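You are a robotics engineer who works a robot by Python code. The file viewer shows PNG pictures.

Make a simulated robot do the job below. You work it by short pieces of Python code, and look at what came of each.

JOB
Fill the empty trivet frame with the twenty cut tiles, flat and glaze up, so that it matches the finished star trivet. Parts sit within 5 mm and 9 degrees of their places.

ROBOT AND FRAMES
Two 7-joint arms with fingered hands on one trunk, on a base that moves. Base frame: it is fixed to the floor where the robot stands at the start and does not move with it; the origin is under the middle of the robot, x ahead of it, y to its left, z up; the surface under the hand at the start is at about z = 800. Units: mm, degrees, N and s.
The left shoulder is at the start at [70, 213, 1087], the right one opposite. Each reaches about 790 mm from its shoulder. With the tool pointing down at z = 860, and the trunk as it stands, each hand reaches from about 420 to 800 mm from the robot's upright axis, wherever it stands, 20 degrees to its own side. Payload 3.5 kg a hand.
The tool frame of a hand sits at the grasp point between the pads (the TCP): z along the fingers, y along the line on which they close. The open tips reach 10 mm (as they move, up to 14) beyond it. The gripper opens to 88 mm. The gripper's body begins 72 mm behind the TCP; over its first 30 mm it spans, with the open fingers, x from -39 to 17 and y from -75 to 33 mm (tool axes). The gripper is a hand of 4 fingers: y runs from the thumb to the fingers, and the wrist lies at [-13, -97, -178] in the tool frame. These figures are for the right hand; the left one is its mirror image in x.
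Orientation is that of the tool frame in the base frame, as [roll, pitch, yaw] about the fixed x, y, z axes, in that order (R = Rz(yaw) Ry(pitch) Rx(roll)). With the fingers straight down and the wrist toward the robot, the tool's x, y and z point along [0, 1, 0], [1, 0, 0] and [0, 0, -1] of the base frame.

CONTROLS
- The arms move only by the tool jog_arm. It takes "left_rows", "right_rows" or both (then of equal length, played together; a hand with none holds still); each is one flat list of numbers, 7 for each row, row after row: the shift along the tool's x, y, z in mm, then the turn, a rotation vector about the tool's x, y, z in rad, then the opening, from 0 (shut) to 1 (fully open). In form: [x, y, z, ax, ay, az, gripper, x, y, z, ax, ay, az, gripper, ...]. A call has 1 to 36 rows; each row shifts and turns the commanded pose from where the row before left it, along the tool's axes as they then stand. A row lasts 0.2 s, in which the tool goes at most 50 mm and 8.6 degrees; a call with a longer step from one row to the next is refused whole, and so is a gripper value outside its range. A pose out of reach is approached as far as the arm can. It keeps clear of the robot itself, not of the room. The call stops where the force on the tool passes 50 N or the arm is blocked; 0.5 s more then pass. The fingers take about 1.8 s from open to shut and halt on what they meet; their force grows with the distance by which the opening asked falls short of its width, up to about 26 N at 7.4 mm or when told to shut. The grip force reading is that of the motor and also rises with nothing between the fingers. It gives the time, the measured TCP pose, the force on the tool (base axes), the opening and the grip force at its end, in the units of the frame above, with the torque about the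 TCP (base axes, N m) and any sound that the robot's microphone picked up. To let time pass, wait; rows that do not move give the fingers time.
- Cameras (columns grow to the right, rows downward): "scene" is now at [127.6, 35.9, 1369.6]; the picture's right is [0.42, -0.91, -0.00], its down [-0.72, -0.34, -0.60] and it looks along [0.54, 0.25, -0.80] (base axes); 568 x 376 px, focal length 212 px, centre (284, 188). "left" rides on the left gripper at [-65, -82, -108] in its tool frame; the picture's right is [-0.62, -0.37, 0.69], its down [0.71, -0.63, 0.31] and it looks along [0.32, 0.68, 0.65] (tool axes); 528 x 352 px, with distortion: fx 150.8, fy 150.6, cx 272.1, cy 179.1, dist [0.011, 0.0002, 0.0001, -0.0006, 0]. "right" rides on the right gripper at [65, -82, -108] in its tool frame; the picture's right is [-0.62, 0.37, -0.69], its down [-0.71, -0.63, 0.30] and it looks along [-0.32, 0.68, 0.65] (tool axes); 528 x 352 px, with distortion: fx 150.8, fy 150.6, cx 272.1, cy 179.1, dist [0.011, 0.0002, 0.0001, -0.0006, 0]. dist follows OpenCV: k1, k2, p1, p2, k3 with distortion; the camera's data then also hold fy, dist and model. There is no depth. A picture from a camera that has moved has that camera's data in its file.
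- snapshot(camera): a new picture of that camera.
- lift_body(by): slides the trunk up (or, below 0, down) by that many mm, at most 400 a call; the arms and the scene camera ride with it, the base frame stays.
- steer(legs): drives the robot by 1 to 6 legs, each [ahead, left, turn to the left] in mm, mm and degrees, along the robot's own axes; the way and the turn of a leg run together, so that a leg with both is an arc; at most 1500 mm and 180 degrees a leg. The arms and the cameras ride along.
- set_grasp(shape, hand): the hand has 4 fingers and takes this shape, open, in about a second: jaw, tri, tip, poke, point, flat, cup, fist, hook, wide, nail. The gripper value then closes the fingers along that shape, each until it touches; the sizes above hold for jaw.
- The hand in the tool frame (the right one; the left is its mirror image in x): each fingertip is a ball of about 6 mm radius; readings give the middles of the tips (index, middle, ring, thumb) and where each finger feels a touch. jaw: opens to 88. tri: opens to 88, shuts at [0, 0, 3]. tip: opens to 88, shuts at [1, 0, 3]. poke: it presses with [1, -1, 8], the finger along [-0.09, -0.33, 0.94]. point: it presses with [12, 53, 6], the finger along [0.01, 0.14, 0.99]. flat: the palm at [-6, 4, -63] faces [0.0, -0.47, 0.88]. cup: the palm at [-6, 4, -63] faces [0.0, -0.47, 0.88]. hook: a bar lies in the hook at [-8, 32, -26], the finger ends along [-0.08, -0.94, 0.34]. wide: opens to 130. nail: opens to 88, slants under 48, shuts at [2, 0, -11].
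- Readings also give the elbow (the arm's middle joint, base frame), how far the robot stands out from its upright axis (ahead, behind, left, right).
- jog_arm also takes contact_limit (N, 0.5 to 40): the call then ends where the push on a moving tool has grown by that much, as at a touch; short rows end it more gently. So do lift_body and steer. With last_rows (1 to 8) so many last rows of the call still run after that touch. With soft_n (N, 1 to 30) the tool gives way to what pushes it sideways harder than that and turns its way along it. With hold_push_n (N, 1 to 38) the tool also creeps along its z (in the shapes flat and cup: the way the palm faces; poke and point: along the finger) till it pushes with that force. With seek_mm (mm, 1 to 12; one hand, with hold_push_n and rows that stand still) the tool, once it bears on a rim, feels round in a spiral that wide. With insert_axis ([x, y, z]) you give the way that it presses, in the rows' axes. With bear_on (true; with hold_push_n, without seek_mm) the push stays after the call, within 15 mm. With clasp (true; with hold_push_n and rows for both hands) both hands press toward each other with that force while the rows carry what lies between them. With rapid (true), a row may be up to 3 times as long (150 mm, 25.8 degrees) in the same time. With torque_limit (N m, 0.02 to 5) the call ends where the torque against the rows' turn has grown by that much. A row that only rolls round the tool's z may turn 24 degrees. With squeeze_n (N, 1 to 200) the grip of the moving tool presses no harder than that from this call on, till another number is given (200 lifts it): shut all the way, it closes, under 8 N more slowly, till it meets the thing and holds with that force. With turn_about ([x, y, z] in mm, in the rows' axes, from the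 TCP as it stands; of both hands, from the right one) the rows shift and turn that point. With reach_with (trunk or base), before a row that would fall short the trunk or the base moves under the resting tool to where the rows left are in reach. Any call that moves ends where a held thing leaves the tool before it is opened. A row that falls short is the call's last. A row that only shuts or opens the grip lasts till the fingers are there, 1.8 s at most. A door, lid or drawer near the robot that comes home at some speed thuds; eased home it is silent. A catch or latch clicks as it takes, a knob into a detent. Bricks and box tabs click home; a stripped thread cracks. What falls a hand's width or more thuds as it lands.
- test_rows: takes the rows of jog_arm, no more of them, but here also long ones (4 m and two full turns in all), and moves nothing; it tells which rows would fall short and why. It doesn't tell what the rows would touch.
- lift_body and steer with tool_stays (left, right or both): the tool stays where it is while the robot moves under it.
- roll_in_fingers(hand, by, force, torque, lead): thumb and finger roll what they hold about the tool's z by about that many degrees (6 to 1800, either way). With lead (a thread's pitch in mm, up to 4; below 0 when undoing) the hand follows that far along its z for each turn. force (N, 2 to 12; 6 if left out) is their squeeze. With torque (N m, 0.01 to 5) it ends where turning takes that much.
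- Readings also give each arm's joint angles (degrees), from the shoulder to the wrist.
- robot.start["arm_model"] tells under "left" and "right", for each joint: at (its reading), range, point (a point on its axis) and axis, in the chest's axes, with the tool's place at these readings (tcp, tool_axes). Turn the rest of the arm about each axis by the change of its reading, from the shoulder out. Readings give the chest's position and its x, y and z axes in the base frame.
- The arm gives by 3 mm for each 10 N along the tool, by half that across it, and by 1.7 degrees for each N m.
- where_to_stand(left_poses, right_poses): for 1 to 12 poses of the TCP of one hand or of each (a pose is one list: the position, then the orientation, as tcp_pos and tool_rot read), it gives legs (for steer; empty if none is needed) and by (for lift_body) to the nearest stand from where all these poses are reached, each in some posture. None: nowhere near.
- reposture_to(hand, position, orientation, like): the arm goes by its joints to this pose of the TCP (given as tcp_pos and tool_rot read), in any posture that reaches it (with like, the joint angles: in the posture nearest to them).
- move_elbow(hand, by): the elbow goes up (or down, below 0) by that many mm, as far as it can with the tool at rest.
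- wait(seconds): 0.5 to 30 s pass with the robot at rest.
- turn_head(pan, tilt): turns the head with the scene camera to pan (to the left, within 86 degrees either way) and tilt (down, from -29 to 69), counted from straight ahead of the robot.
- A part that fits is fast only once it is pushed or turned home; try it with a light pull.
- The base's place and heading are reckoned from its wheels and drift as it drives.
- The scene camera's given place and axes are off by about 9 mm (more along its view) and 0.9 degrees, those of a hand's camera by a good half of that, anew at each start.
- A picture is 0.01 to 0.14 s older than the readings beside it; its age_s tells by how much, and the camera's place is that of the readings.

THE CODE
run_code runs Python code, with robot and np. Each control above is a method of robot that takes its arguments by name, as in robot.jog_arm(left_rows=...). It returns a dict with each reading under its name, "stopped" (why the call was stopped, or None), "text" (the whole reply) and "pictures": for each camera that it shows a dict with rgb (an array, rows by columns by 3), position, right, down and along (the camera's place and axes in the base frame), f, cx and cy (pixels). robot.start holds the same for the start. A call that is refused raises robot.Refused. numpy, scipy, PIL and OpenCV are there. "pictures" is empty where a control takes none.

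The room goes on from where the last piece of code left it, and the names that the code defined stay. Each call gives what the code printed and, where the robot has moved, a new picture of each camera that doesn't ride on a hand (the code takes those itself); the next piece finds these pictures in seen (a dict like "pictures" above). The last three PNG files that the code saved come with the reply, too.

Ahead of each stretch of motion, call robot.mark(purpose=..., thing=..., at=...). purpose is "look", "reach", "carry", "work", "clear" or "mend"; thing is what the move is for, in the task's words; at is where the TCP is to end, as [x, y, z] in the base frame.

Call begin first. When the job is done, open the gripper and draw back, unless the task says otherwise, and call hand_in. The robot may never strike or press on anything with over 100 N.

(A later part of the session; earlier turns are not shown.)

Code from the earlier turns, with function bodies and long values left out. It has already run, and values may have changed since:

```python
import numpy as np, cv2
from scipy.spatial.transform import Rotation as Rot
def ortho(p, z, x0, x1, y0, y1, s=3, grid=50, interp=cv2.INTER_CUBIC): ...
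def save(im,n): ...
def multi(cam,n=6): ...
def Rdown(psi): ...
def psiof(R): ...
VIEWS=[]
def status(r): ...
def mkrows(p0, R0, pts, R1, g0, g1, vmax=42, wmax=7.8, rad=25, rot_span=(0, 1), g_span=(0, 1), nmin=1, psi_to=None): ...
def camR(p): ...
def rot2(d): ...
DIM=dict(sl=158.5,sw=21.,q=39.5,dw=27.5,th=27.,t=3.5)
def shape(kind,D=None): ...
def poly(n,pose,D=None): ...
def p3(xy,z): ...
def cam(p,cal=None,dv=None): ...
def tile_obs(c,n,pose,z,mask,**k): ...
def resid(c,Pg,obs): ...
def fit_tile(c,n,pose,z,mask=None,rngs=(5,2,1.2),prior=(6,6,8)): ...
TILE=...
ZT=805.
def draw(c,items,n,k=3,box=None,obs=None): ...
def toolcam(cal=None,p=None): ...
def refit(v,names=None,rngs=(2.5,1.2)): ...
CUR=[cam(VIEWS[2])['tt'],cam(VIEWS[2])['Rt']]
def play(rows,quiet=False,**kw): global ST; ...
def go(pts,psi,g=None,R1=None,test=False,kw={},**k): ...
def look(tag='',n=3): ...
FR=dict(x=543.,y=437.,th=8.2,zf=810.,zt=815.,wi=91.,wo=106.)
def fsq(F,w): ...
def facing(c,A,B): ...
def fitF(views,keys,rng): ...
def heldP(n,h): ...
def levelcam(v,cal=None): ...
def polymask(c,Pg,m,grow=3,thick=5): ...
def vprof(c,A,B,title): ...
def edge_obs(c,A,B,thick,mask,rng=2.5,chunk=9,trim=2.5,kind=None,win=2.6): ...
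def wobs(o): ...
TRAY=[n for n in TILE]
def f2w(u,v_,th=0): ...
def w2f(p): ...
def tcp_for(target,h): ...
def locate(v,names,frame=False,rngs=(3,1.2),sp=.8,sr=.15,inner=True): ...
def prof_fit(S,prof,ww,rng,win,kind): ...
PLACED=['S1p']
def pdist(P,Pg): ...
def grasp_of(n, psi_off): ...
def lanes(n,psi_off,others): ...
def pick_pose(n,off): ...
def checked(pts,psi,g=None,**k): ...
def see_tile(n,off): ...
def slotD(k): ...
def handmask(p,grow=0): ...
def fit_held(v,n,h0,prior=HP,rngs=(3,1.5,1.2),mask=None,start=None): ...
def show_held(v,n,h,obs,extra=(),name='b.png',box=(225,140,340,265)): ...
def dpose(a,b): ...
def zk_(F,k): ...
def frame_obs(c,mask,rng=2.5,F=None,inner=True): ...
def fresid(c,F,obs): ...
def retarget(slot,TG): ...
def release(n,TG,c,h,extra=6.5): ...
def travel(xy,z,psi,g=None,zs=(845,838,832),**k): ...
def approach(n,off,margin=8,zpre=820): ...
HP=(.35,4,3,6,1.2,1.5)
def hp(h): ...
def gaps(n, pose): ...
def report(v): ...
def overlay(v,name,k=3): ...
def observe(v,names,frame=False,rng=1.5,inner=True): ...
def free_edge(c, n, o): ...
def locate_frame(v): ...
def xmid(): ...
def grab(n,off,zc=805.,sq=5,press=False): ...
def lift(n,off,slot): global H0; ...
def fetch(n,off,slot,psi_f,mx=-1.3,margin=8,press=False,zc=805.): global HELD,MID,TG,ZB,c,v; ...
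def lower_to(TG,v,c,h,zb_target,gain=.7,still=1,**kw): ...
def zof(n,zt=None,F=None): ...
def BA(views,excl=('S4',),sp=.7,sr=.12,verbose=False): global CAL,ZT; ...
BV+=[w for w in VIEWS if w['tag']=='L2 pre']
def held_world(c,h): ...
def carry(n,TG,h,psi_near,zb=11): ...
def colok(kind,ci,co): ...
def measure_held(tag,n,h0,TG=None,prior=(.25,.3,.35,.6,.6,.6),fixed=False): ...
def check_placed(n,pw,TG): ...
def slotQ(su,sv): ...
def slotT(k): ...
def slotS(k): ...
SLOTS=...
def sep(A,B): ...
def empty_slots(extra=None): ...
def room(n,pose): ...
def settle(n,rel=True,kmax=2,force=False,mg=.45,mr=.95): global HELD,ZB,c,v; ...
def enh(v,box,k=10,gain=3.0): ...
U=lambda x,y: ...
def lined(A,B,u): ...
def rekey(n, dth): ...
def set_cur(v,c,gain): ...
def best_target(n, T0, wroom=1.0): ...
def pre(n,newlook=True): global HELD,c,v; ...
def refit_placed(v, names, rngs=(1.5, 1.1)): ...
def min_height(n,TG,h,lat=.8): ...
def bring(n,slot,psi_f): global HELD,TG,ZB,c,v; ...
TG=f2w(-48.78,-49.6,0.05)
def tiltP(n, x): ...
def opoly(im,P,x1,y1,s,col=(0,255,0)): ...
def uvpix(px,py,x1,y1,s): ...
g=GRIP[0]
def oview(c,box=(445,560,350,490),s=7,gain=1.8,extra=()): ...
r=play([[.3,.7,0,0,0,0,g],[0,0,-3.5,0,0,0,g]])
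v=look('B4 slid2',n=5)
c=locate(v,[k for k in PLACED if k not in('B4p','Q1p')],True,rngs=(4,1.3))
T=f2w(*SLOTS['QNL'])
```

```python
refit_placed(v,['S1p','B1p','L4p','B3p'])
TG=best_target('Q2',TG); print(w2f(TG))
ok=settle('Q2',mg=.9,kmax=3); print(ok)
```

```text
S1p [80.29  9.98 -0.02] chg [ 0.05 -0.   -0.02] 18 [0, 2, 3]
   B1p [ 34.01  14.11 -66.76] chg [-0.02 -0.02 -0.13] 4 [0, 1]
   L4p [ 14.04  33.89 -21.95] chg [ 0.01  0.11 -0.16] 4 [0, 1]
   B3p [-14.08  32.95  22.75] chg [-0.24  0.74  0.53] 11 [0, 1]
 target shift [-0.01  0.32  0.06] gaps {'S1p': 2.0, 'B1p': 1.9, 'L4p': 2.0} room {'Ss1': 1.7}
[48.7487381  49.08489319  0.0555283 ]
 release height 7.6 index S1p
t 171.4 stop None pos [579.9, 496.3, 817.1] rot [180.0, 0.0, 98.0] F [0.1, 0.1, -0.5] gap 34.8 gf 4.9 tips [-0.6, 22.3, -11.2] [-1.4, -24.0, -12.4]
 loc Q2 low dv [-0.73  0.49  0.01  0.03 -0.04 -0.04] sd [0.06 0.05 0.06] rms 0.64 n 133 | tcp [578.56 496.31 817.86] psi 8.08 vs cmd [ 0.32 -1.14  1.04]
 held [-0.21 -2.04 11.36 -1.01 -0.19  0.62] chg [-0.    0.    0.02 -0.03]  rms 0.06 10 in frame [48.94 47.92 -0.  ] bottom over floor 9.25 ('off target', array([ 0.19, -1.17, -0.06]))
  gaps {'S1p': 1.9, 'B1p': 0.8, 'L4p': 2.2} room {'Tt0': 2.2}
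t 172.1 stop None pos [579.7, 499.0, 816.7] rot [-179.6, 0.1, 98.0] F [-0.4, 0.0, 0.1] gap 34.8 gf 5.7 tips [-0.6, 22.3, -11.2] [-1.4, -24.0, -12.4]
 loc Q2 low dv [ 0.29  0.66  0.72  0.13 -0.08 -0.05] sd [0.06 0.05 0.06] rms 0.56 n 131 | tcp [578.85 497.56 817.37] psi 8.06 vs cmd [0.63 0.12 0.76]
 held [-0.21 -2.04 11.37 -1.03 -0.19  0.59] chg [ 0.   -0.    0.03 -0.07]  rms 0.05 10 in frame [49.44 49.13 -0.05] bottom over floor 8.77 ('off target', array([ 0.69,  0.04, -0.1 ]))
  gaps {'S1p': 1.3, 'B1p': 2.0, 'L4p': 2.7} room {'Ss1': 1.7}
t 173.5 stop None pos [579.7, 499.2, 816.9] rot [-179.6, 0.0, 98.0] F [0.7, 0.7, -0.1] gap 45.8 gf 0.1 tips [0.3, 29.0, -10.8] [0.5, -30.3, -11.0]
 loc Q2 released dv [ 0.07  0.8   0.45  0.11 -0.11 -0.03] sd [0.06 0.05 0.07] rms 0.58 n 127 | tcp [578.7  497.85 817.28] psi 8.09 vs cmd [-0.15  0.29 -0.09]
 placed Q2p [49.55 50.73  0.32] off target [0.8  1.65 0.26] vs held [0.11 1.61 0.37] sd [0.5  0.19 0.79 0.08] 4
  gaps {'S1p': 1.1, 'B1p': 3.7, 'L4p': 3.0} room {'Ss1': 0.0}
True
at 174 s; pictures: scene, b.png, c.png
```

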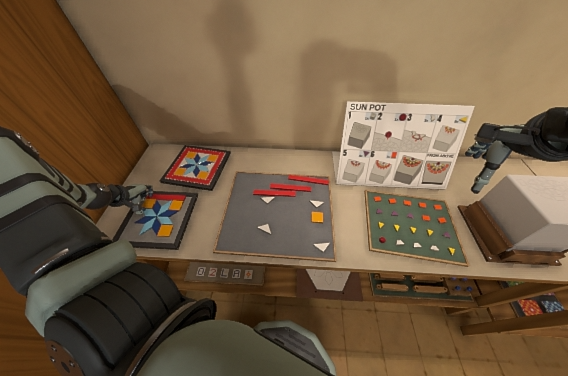

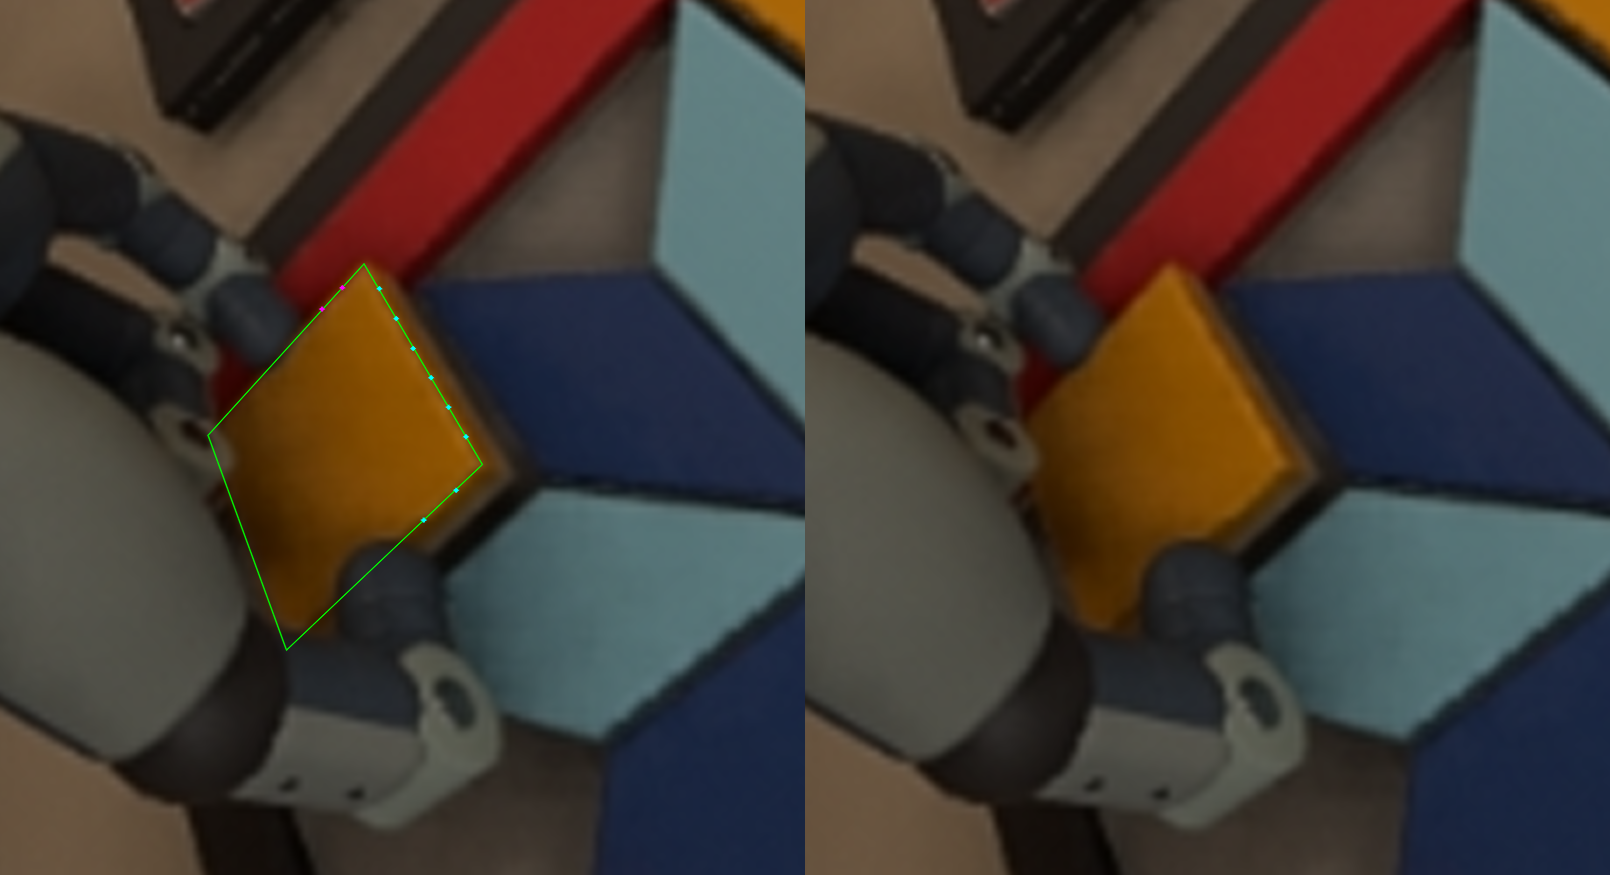

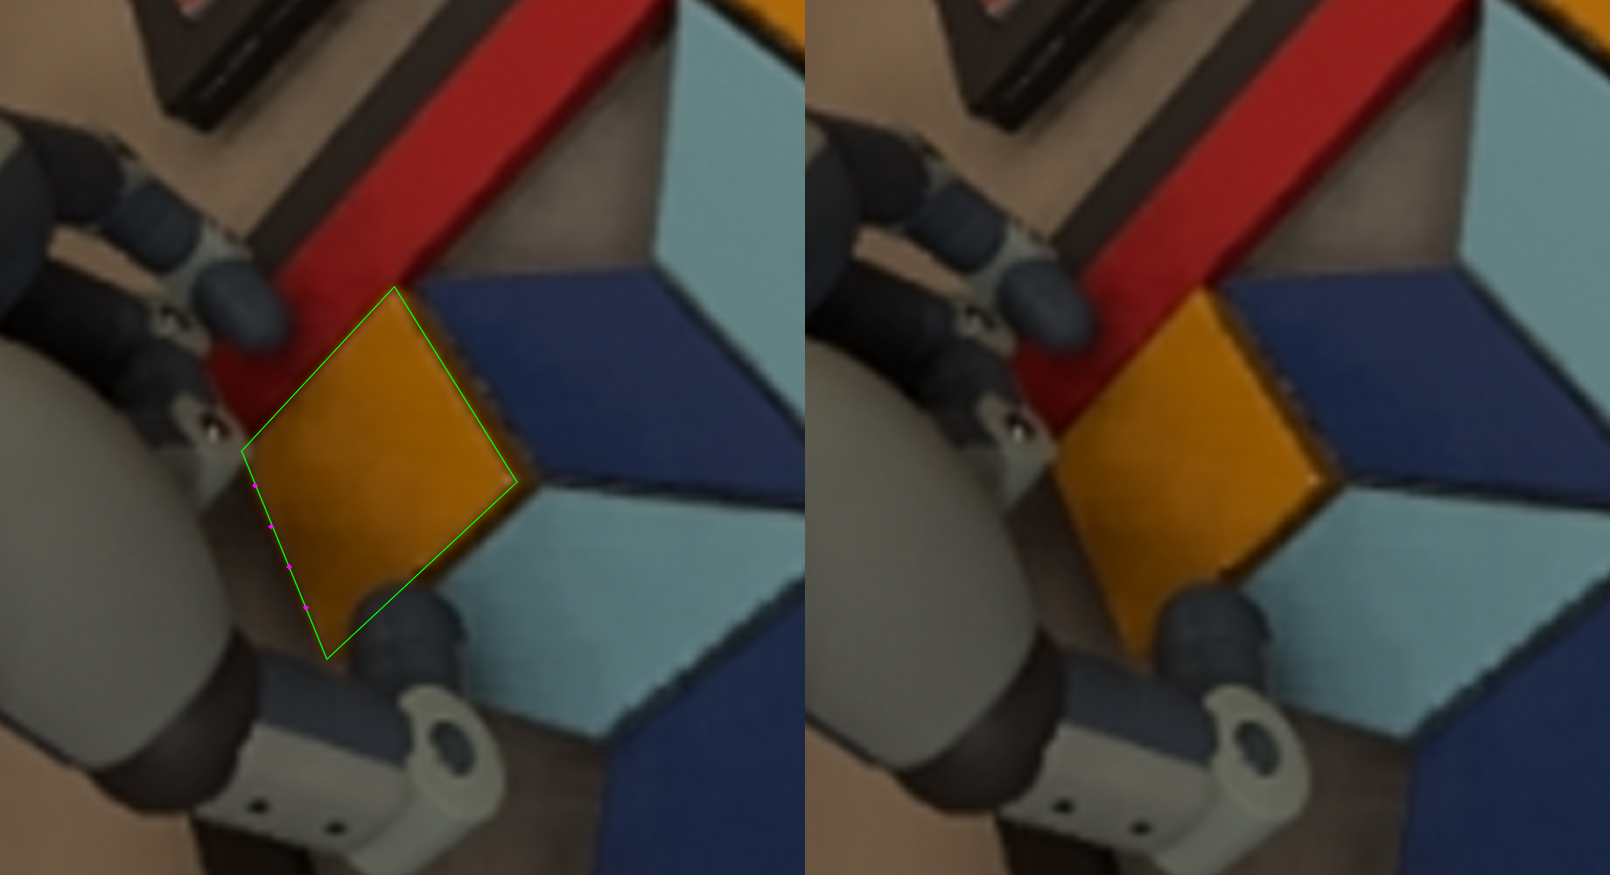

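```python
rekey('Q4',-90); print(TILE['Q4'],lanes('Q4',0,TRAY))
fetch('Q4',0,SLOTS['QNL'],0,mx=-1.2,zc=805.1)
```

```text
[631.2396208  -97.72116339 -85.85548679] (np.float64(-85.9), [(45, ''), (45, '')])
t 177.2 stop None pos [631.7, -99.9, 822.0] rot [-179.9, 0.2, 4.4] F [-0.3, 0.1, -0.4] gap 45.7 gf 0.1 tips [0.3, 29.0, -10.8] [-1.6, -29.6, -11.0]
  rows 16 ztr 845 bow 0 q [112.1, 8.8, 8.9, 91.8, -24.6, -9.7, -69.4] elbow [524.8, 99.7, 1249.7]
 loc Q4 above dv [ 1.19 -0.79 -1.22 -0.04  0.04  0.08] sd [0.12 0.19 0.14] rms 0.61 n 37 | tcp [ 632.55 -100.34  821.64] psi -85.57 vs cmd [ 0.08 -2.21  1.64]
 tile Q4 [631.55 -97.49 -84.95] moved [0.31 0.23 0.91] sd [0.14 0.14 0.67 0.23] 10
t 179.6 stop None pos [632.4, -96.3, 804.7] rot [-179.9, -0.2, 4.9] F [0.8, 0.1, 0.2] gap 33.8 gf 4.8 tips [-1.5, 23.2, -9.4] [-0.8, -24.9, -10.8]
  touch [[-0.5, 18.7, -9.8], None, None, [-1.2, -19.7, -11.5]]
t 180.6 stop None pos [631.8, -94.3, 820.8] rot [-179.9, -0.2, 5.0] F [-0.7, -0.2, -0.9] gap 33.6 gf 5.1 tips [-1.5, 23.2, -9.4] [-1.2, -24.3, -11.5]
  touch [[-1.5, 18.2, -9.8], None, None, [-0.6, -20.6, -10.6]]
 held [-0.52 -1.6  12.14  0.01  0.33  4.  ] sd [0.35 0.38 0.6  1.26 1.09 0.9  0.24] 9
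 loc Q4 lifted dv [-0.73 -0.46  0.09 -0.01  0.12 -0.03] sd [0.15 0.19 0.15] rms 0.39 n 29 | tcp [631.61 -95.71 821.02] psi -85.03 vs cmd [-1.17  2.17 -0.08]
 release height (8.3, 'index B3p') psi 7.068682449371468
t 184.4 stop None pos [484.3, 486.4, 818.5] rot [-179.9, 0.2, 96.9] F [0.3, 0.8, -0.6] gap 33.5 gf 5.7 tips [-0.7, 22.3, -11.8] [-2.6, -25.4, -10.4]
  rows 17 ztr 845 bow 0 q [148.3, 63.1, -75.9, 99.7, -50.0, 7.9, -54.7] elbow [376.6, 385.4, 1255.3]
  touch [[-0.8, 18.9, -10.5], None, None, [-1.3, -20.0, -11.6]]
 lifted [-0.52 -1.6  12.14  0.01  0.33  4.  ] 
 loose  [-0.56 -1.45 11.77  0.56  0.1   0.12] [0.34 0.28 0.56 0.8  1.28 0.6  0.08] 9 
 tight  [-0.65 -1.59 12.12  0.22  0.33  0.85] 0.16
 loc Q4 pre dv [-0.67  0.27 -0.59  0.04  0.03 -0.05] sd [0.08 0.08 0.1 ] rms 0.56 n 105 | tcp [483.35 484.48 818.16] psi 6.86 vs cmd [ 1.03 -0.21 -2.96]
 in frame [-47.4   48.5    0.17] bottom over floor 10.15 off target [ 1.37 -0.26  0.17]
at 184 s; pictures: scene, a.png, b.png
```

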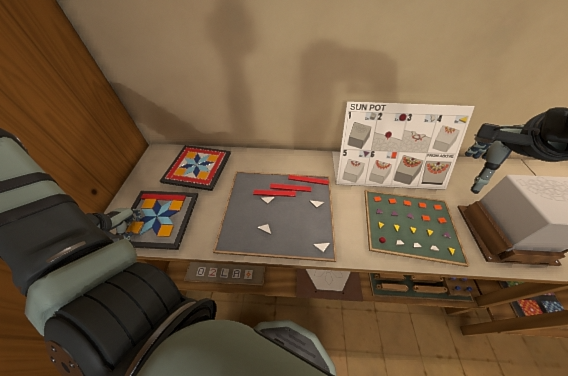

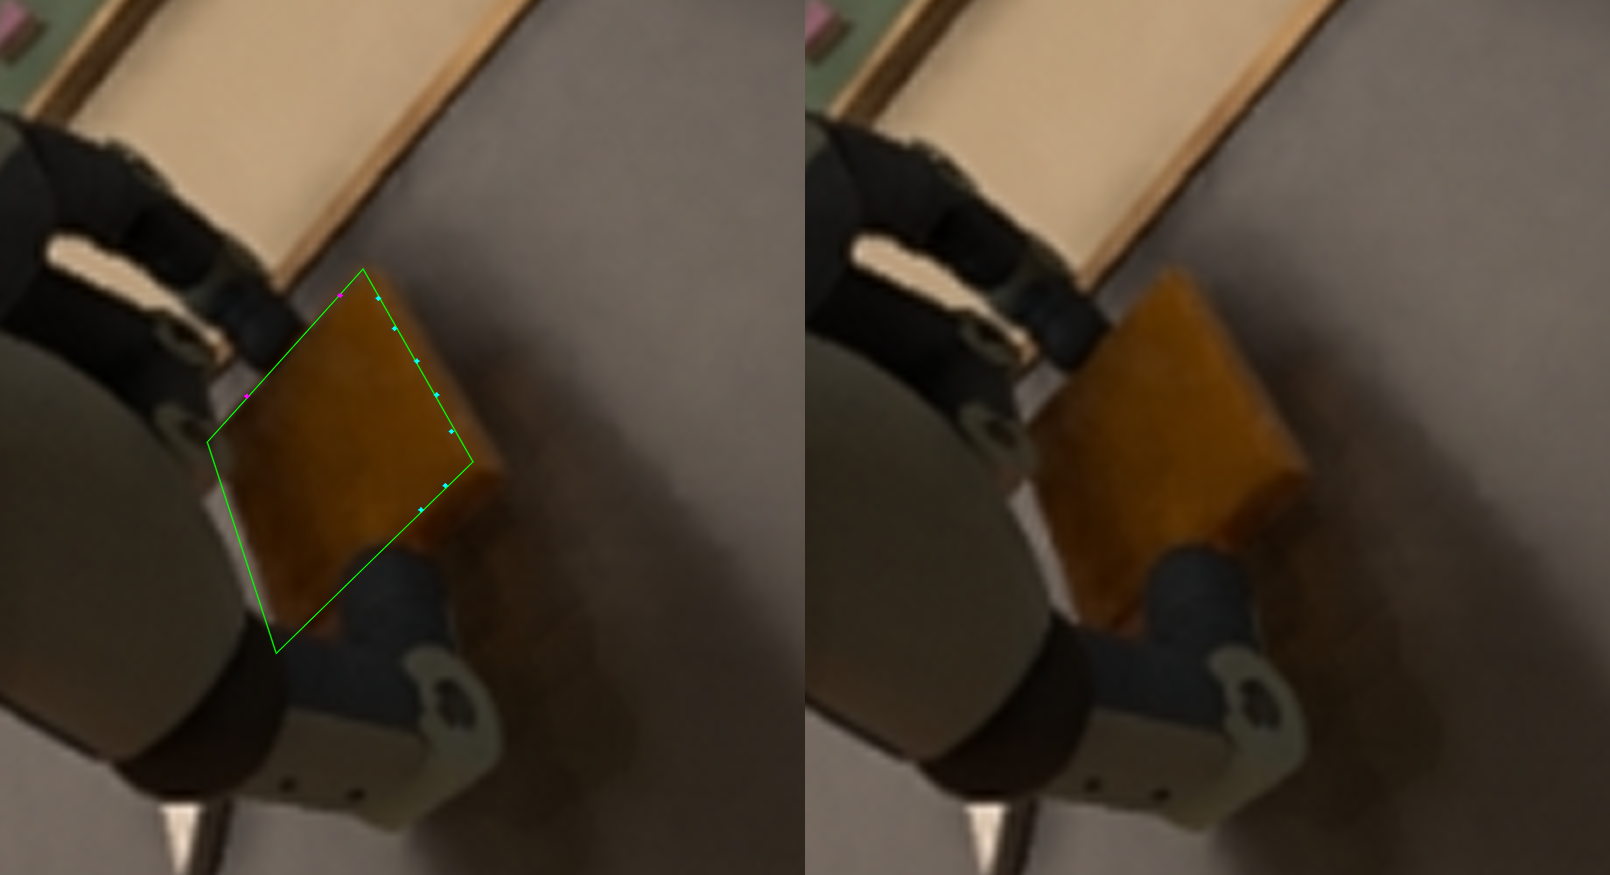

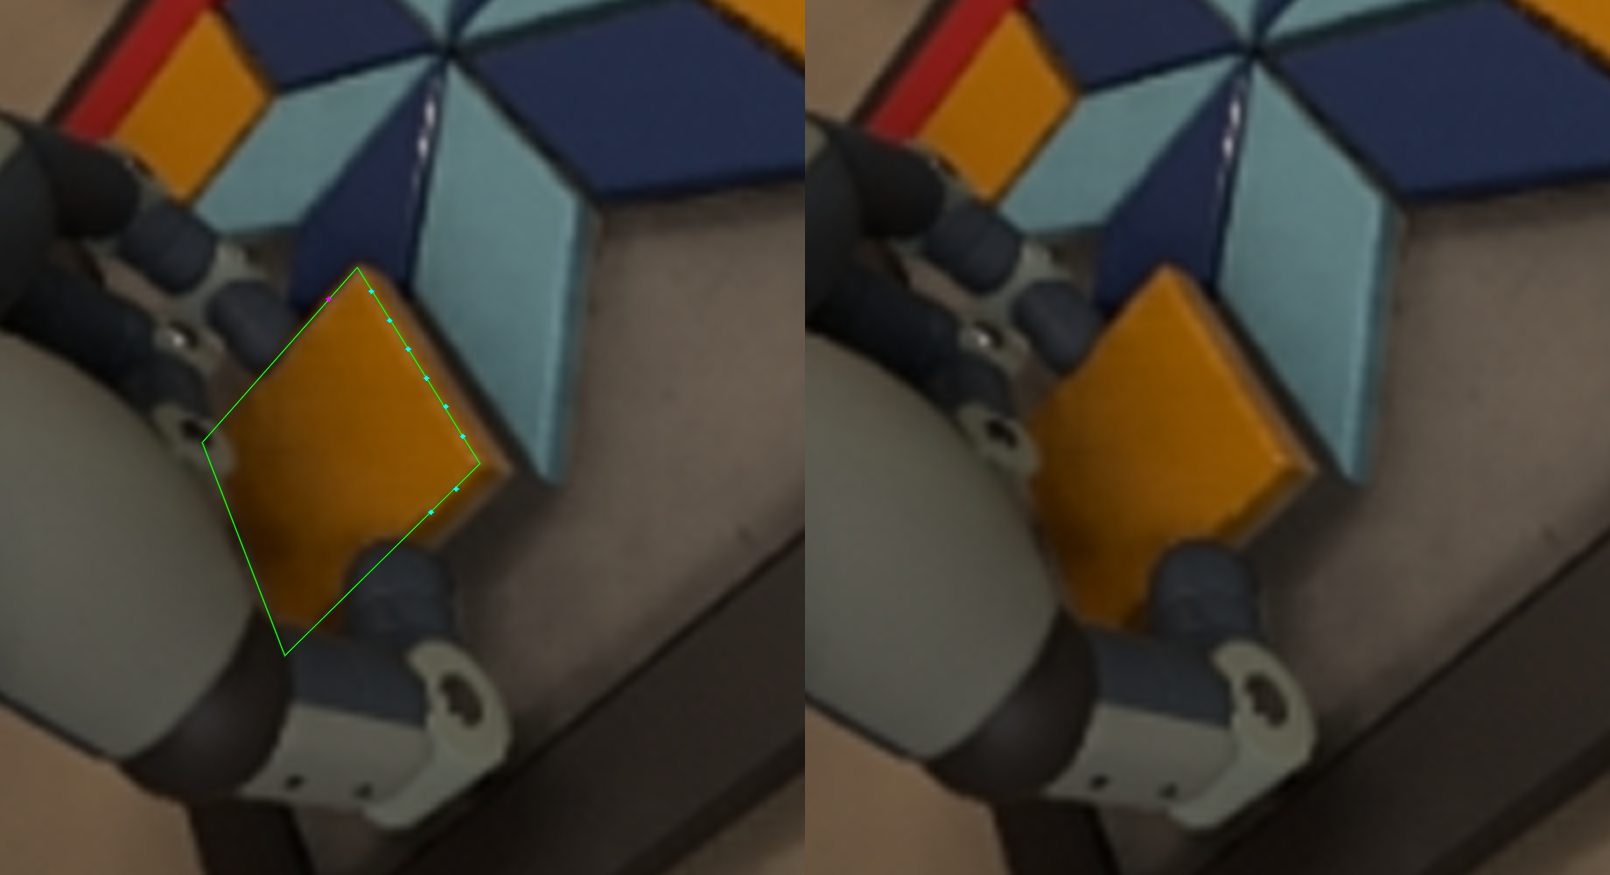

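```python
refit_placed(v,['L3p','B4p','B3p','L4p','Q2p','Q1p'])
TG=f2w(-48.95,48.3,0); print(gaps('Q4',TG),room('Q4',TG))
ok=settle('Q4',mg=.7,kmax=3); print(ok)
```

```text
L3p [-35.43  13.78  67.33] chg [-0.09 -0.09  0.56] 4 [1]
   B4p [-36.51 -15.01 112.82] chg [-0.31  0.29 -0.18] 4 [0]
   Q1p [-50.26 -49.08   1.47] chg [ 0.06  0.02 -0.1 ] 16 [0, 2, 3]
{'B3p': 2.1, 'L3p': 1.8} {'Ss1': 2.5, 'Ss2': 1.9}
 release height 8.1 index B3p
t 185.0 stop None pos [483.5, 484.5, 816.1] rot [-179.9, 0.2, 96.9] F [0.2, 0.0, 0.9] gap 33.5 gf 5.0 tips [-0.7, 22.3, -11.8] [-2.6, -25.4, -10.4]
 loc Q4 low dv [ 0.84  0.76  0.16  0.09  0.02 -0.05] sd [0.08 0.08 0.1 ] rms 0.52 n 98 | tcp [482.7  483.23 817.14] psi 6.85 vs cmd [ 0.86 -0.86  0.42]
 held [-0.62 -1.46 11.97  0.34  0.19  0.42] chg [-0.05  0.2   0.09 -0.15]  rms 0.08 10 in frame [-48.21  47.39   0.12] bottom over floor 9.15 ('off target', array([ 0.74, -0.91,  0.12]))
  gaps {'B3p': 1.4, 'L3p': 0.8} room {'Tt2': 1.7}
t 186.5 stop None pos [483.6, 484.6, 816.2] rot [-179.9, 0.2, 96.9] F [-0.6, 0.0, -0.2] gap 43.7 gf 0.1 tips [0.6, 27.8, -10.2] [-0.6, -30.4, -11.1]
 loc Q4 released dv [ 0.74  0.59 -0.02  0.09  0.01 -0.05] sd [0.08 0.08 0.1 ] rms 0.52 n 100 | tcp [482.62 483.16 817.08] psi 6.83 vs cmd [-0.08 -0.07 -0.06]
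 placed Q4p [-48.09  47.66   0.55] off target [ 0.86 -0.64  0.55] vs held [0.12 0.26 0.43] sd [0.23 0.17 0.76 0.08] 7
  gaps {'B3p': 1.2, 'L3p': 1.0} room {'Tt2': 1.9}
True
at 187 s; pictures: scene, b.png, c.png
```

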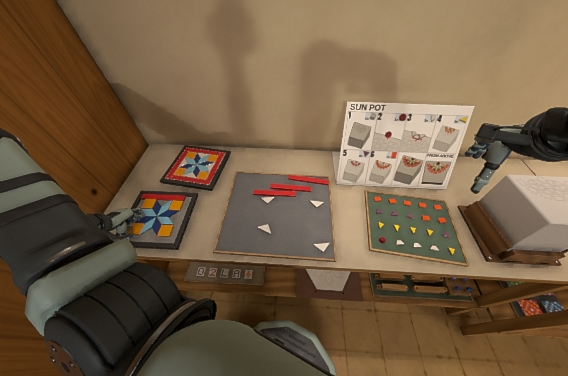

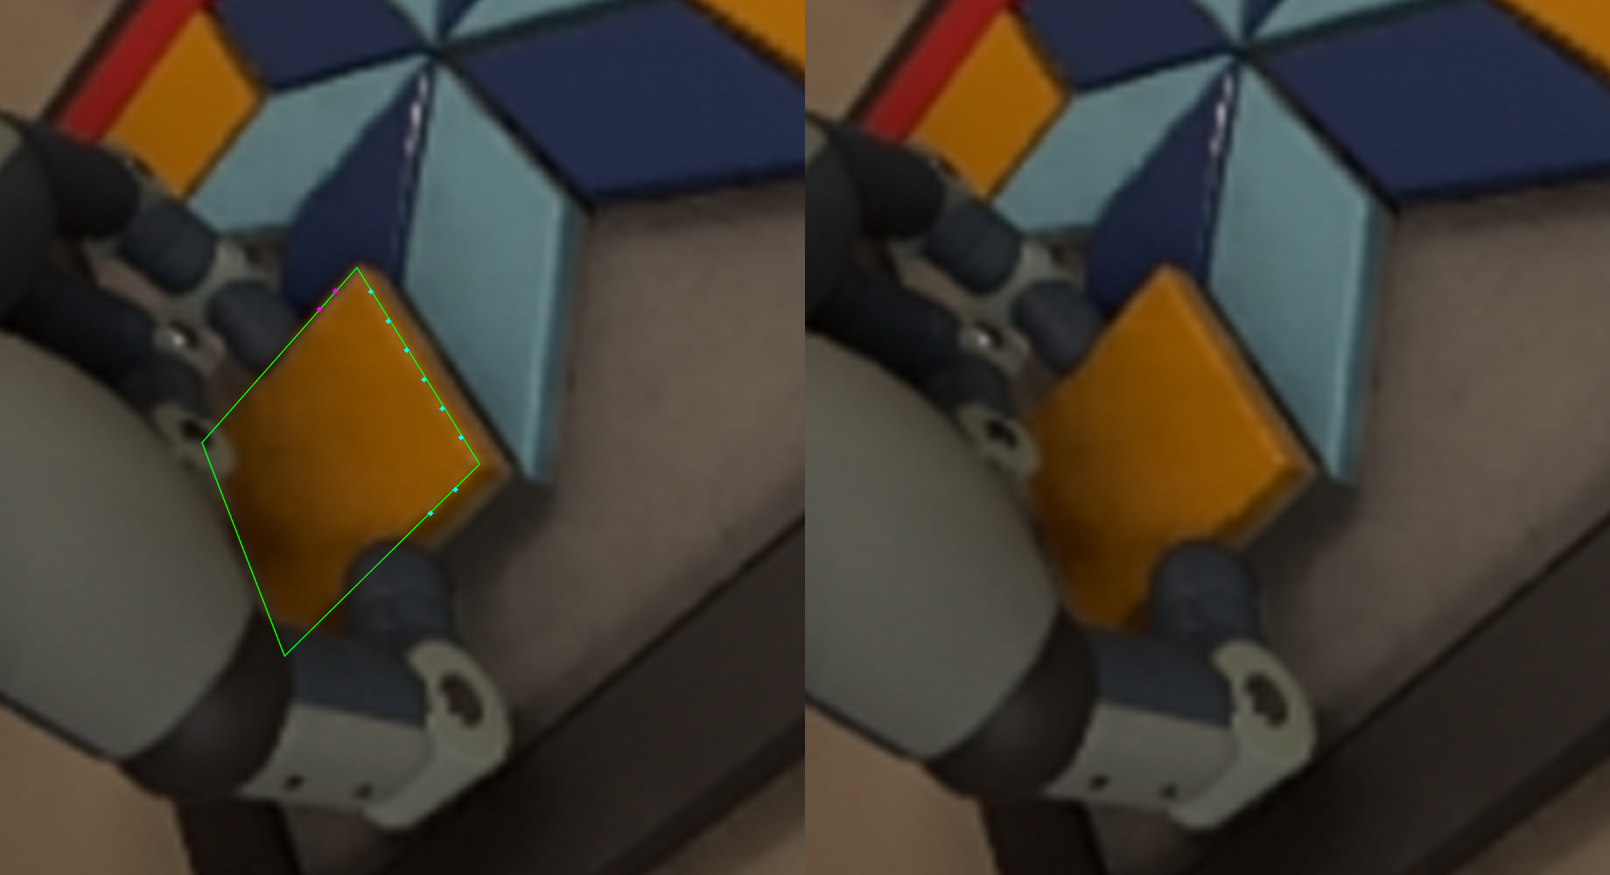

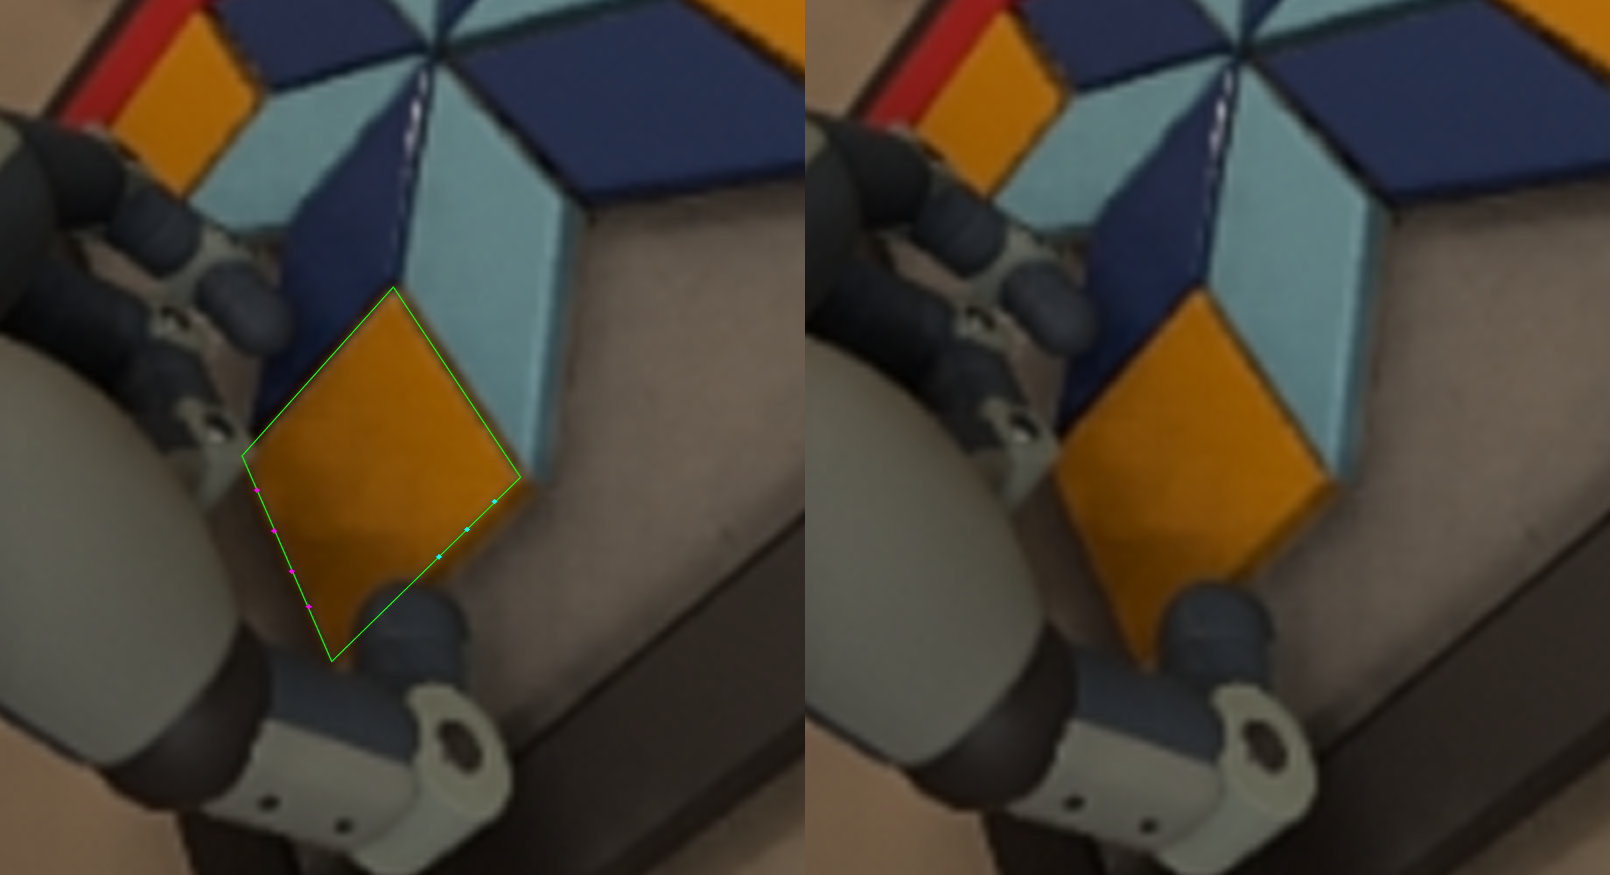

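```python
for w in VIEWS:
    if w['tag'].startswith('S1') or 'strip' in w['tag']: print(w['tag'],w['tcp'].round(1),round(w['gap'],1),None if 'h' not in w else np.round(w['h'],2))
print(HP)
def pose6(xy,z,psi):
    return [float(xy[0]),float(xy[1]),float(z)]+[float(a) for a in Rot.from_matrix(Rdown(psi)).as_euler('xyz',degrees=True)]
for k,pf in (('Ss1',90),('Ss2',0),('Ss3',90),('Tt0',0),('Tt1',90),('Tt3',-90),('Tt3',90)):
    T=f2w(*SLOTS[k]); print(k,pf,T.round(1),robot.where_to_stand(left_poses=[pose6(T,815,pf+FR['th'])])['text'][:150])
for n in ('S2','S4'):
    for z in (804,830): print(n,z,robot.where_to_stand(left_poses=[pose6(TILE[n],z,TILE[n][2])])['text'][:150])
w=[w for w in VIEWS if w['tag']=='Q2 above'][-1]
o1=ortho(cam(w),ZT,490,830,-170,250,s=3,grid=50); save(np.clip(255*(o1*1.5/255.)**.8,0,255).astype(np.uint8),'a.png')
sc=multi('scene',6); o1=ortho(sc,ZT,490,830,-170,250,s=3,grid=50); save(o1,'b.png')
```

```text
S1 above [771.2 143.4 818. ] 31.9 None
S1 touch [769.6 147.3 803.6] 31.8 None
S1 touch2 [767.5 145.7 803.9] 31.6 None
S1 shut [768.7 146.  803. ] 17.3 None
S1 lifted [767.9 146.5 825.8] 15.8 None
S1 over frame [606.1 459.1 831.6] 15.9 None
S1 pre [616.4 464.6 814.4] 15.9 None
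S1 low [617.8 467.5 812.5] 16.7 [-0.99 -2.35 12.46  1.3  -0.36  0.4 ]
S1 released [617.7 467.5 812.3] 28.6 None
(0.35, 4, 3, 6, 1.2, 1.5)
Ss1 90 [515.5 519.1  97.1] legs: []
by: 0.0
Ss2 0 [457.5 420.2 187.1] legs: []
by: 0.0
Ss3 90 [556.3 362.2 277.1] legs: []
by: 0.0
Tt0 0 [594.8 448.    7.1] legs: []
by: 0.0
Tt1 90 [528.6 499.5  97.1] legs: []
by: 0.0
Tt3 -90 [543.2 381.8 277.1] legs: []
by: -100.0
Tt3 90 [543.2 381.8 277.1] legs: []
by: 0.0
S2 804 legs: []
by: 0.0
S2 830 legs: []
by: 0.0
S4 804 legs: [[75.0, 0.0, 0.0]]
by: 0.0
S4 830 legs: [[75.0, 0.0, 0.0]]
by: 0.0
at 187 s; pictures: scene, a.png, b.png
```

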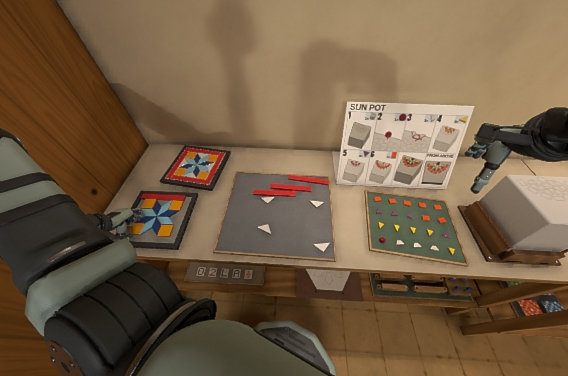

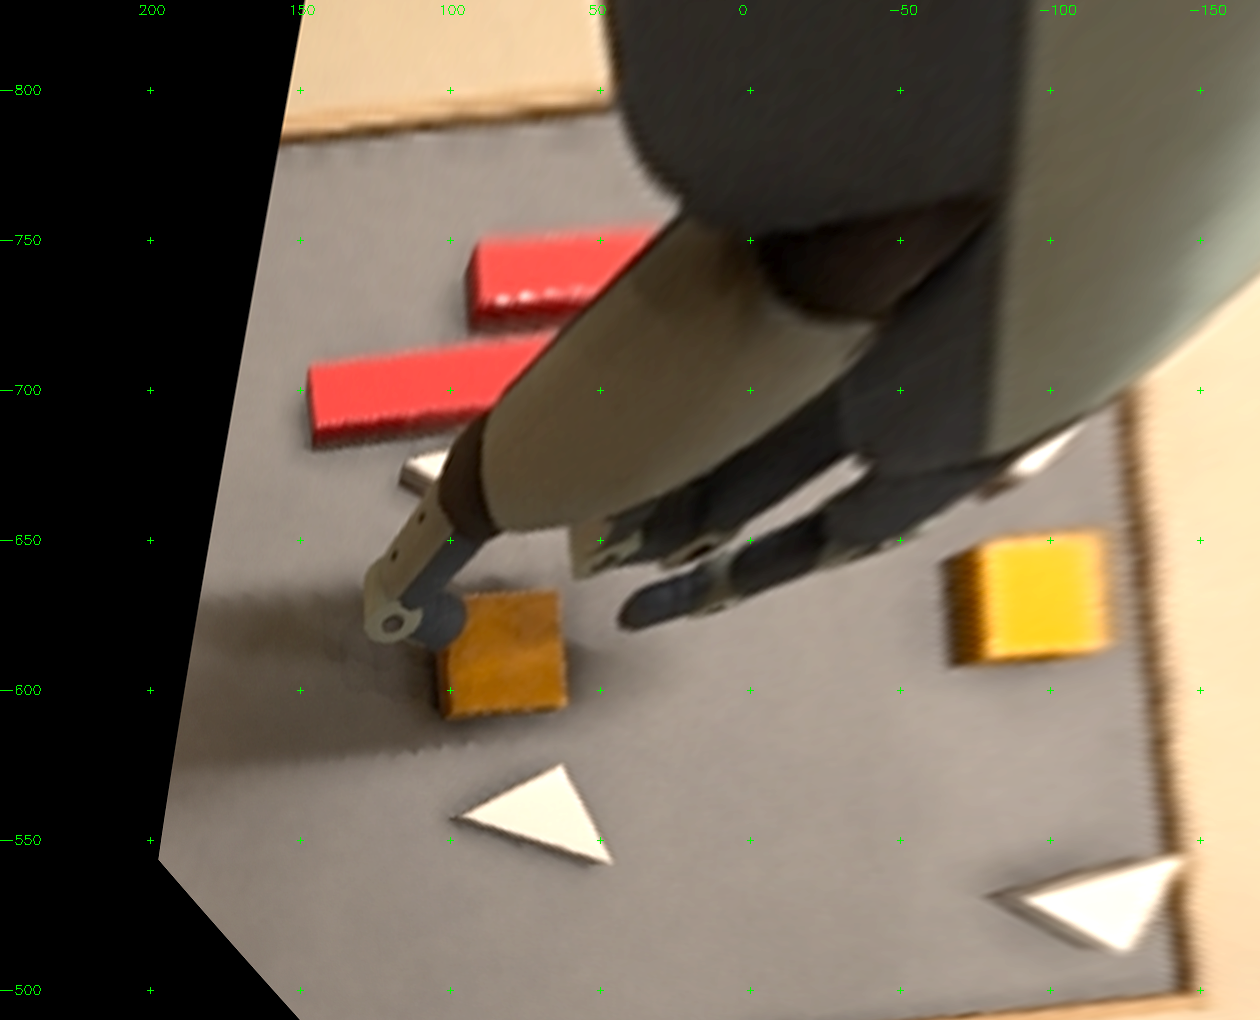

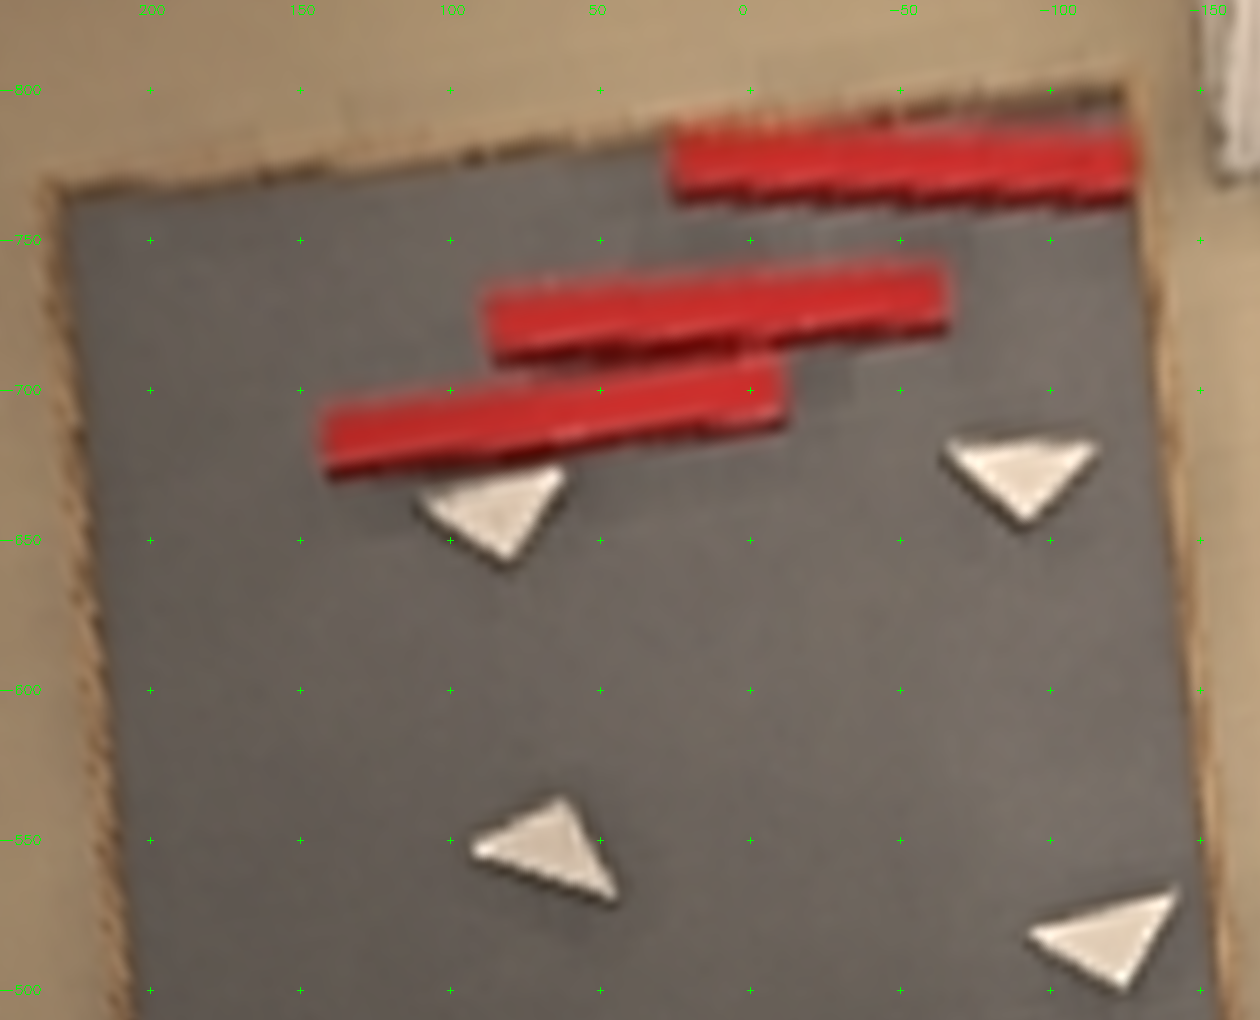

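```python
ALONG={}
def grasp_of(n,psi_off):
    x,y,th=TILE[n]; k=n[0]; mid=np.array([x,y],float)
    w={'S':DIM['sw'],'Q':DIM['q'],'L':DIM['dw'],'B':DIM['dw'],'T':DIM['th']}[k]
    if k=='T': mid=mid+rot2(th)@[-DIM['th']/6,0]
    mid=mid+rot2(th)@[0,ALONG.get(n,0)]
    return mid,th+psi_off,w
ALONG['S3']=64; print(lanes('S3',0,TRAY))
MID=np.array([-1.5,-.5,0]); CUR[:]=[c['tt'],c['Rt']]
v,c=approach('S3',0,8); BV.append(v); set_cur(v,c,.8)
print(lanes('S3',0,TRAY))
draw(c,[p3(poly(t,TILE[t]),ZT) for t in TRAY],'a.png',4,(170,40,480,330))
```

```text
(np.float64(7.3), [(45, ''), (45, '')])
t 189.4 stop None pos [699.0, 135.6, 819.0] rot [179.7, -0.4, 96.9] F [-0.6, 0.1, 0.1] gap 28.3 gf 0.1 tips [-2.1, 20.4, -10.0] [-1.8, -21.0, -12.5]
  rows 12 ztr 845 bow 0 q [119.7, 18.6, -0.5, 107.9, 12.0, 26.9, 4.6] elbow [515.4, 160.0, 1278.5]
 loc S3 above dv [ 0.24  0.8   0.    0.18 -0.03  0.17] sd [0.23 0.18 0.28] rms 0.65 n 91 | tcp [698.29 133.64 819.  ] psi 7.07 vs cmd [-1.54  0.91 -1.  ]
 tile S3 [707.56  67.65   7.3 ] moved [-0.05 -0.05  0.05] sd [0.04 0.06 0.05 0.2 ] 42
(np.float64(7.3), [(45, ''), (45, '')])
at 189 s; pictures: scene, a.png
```

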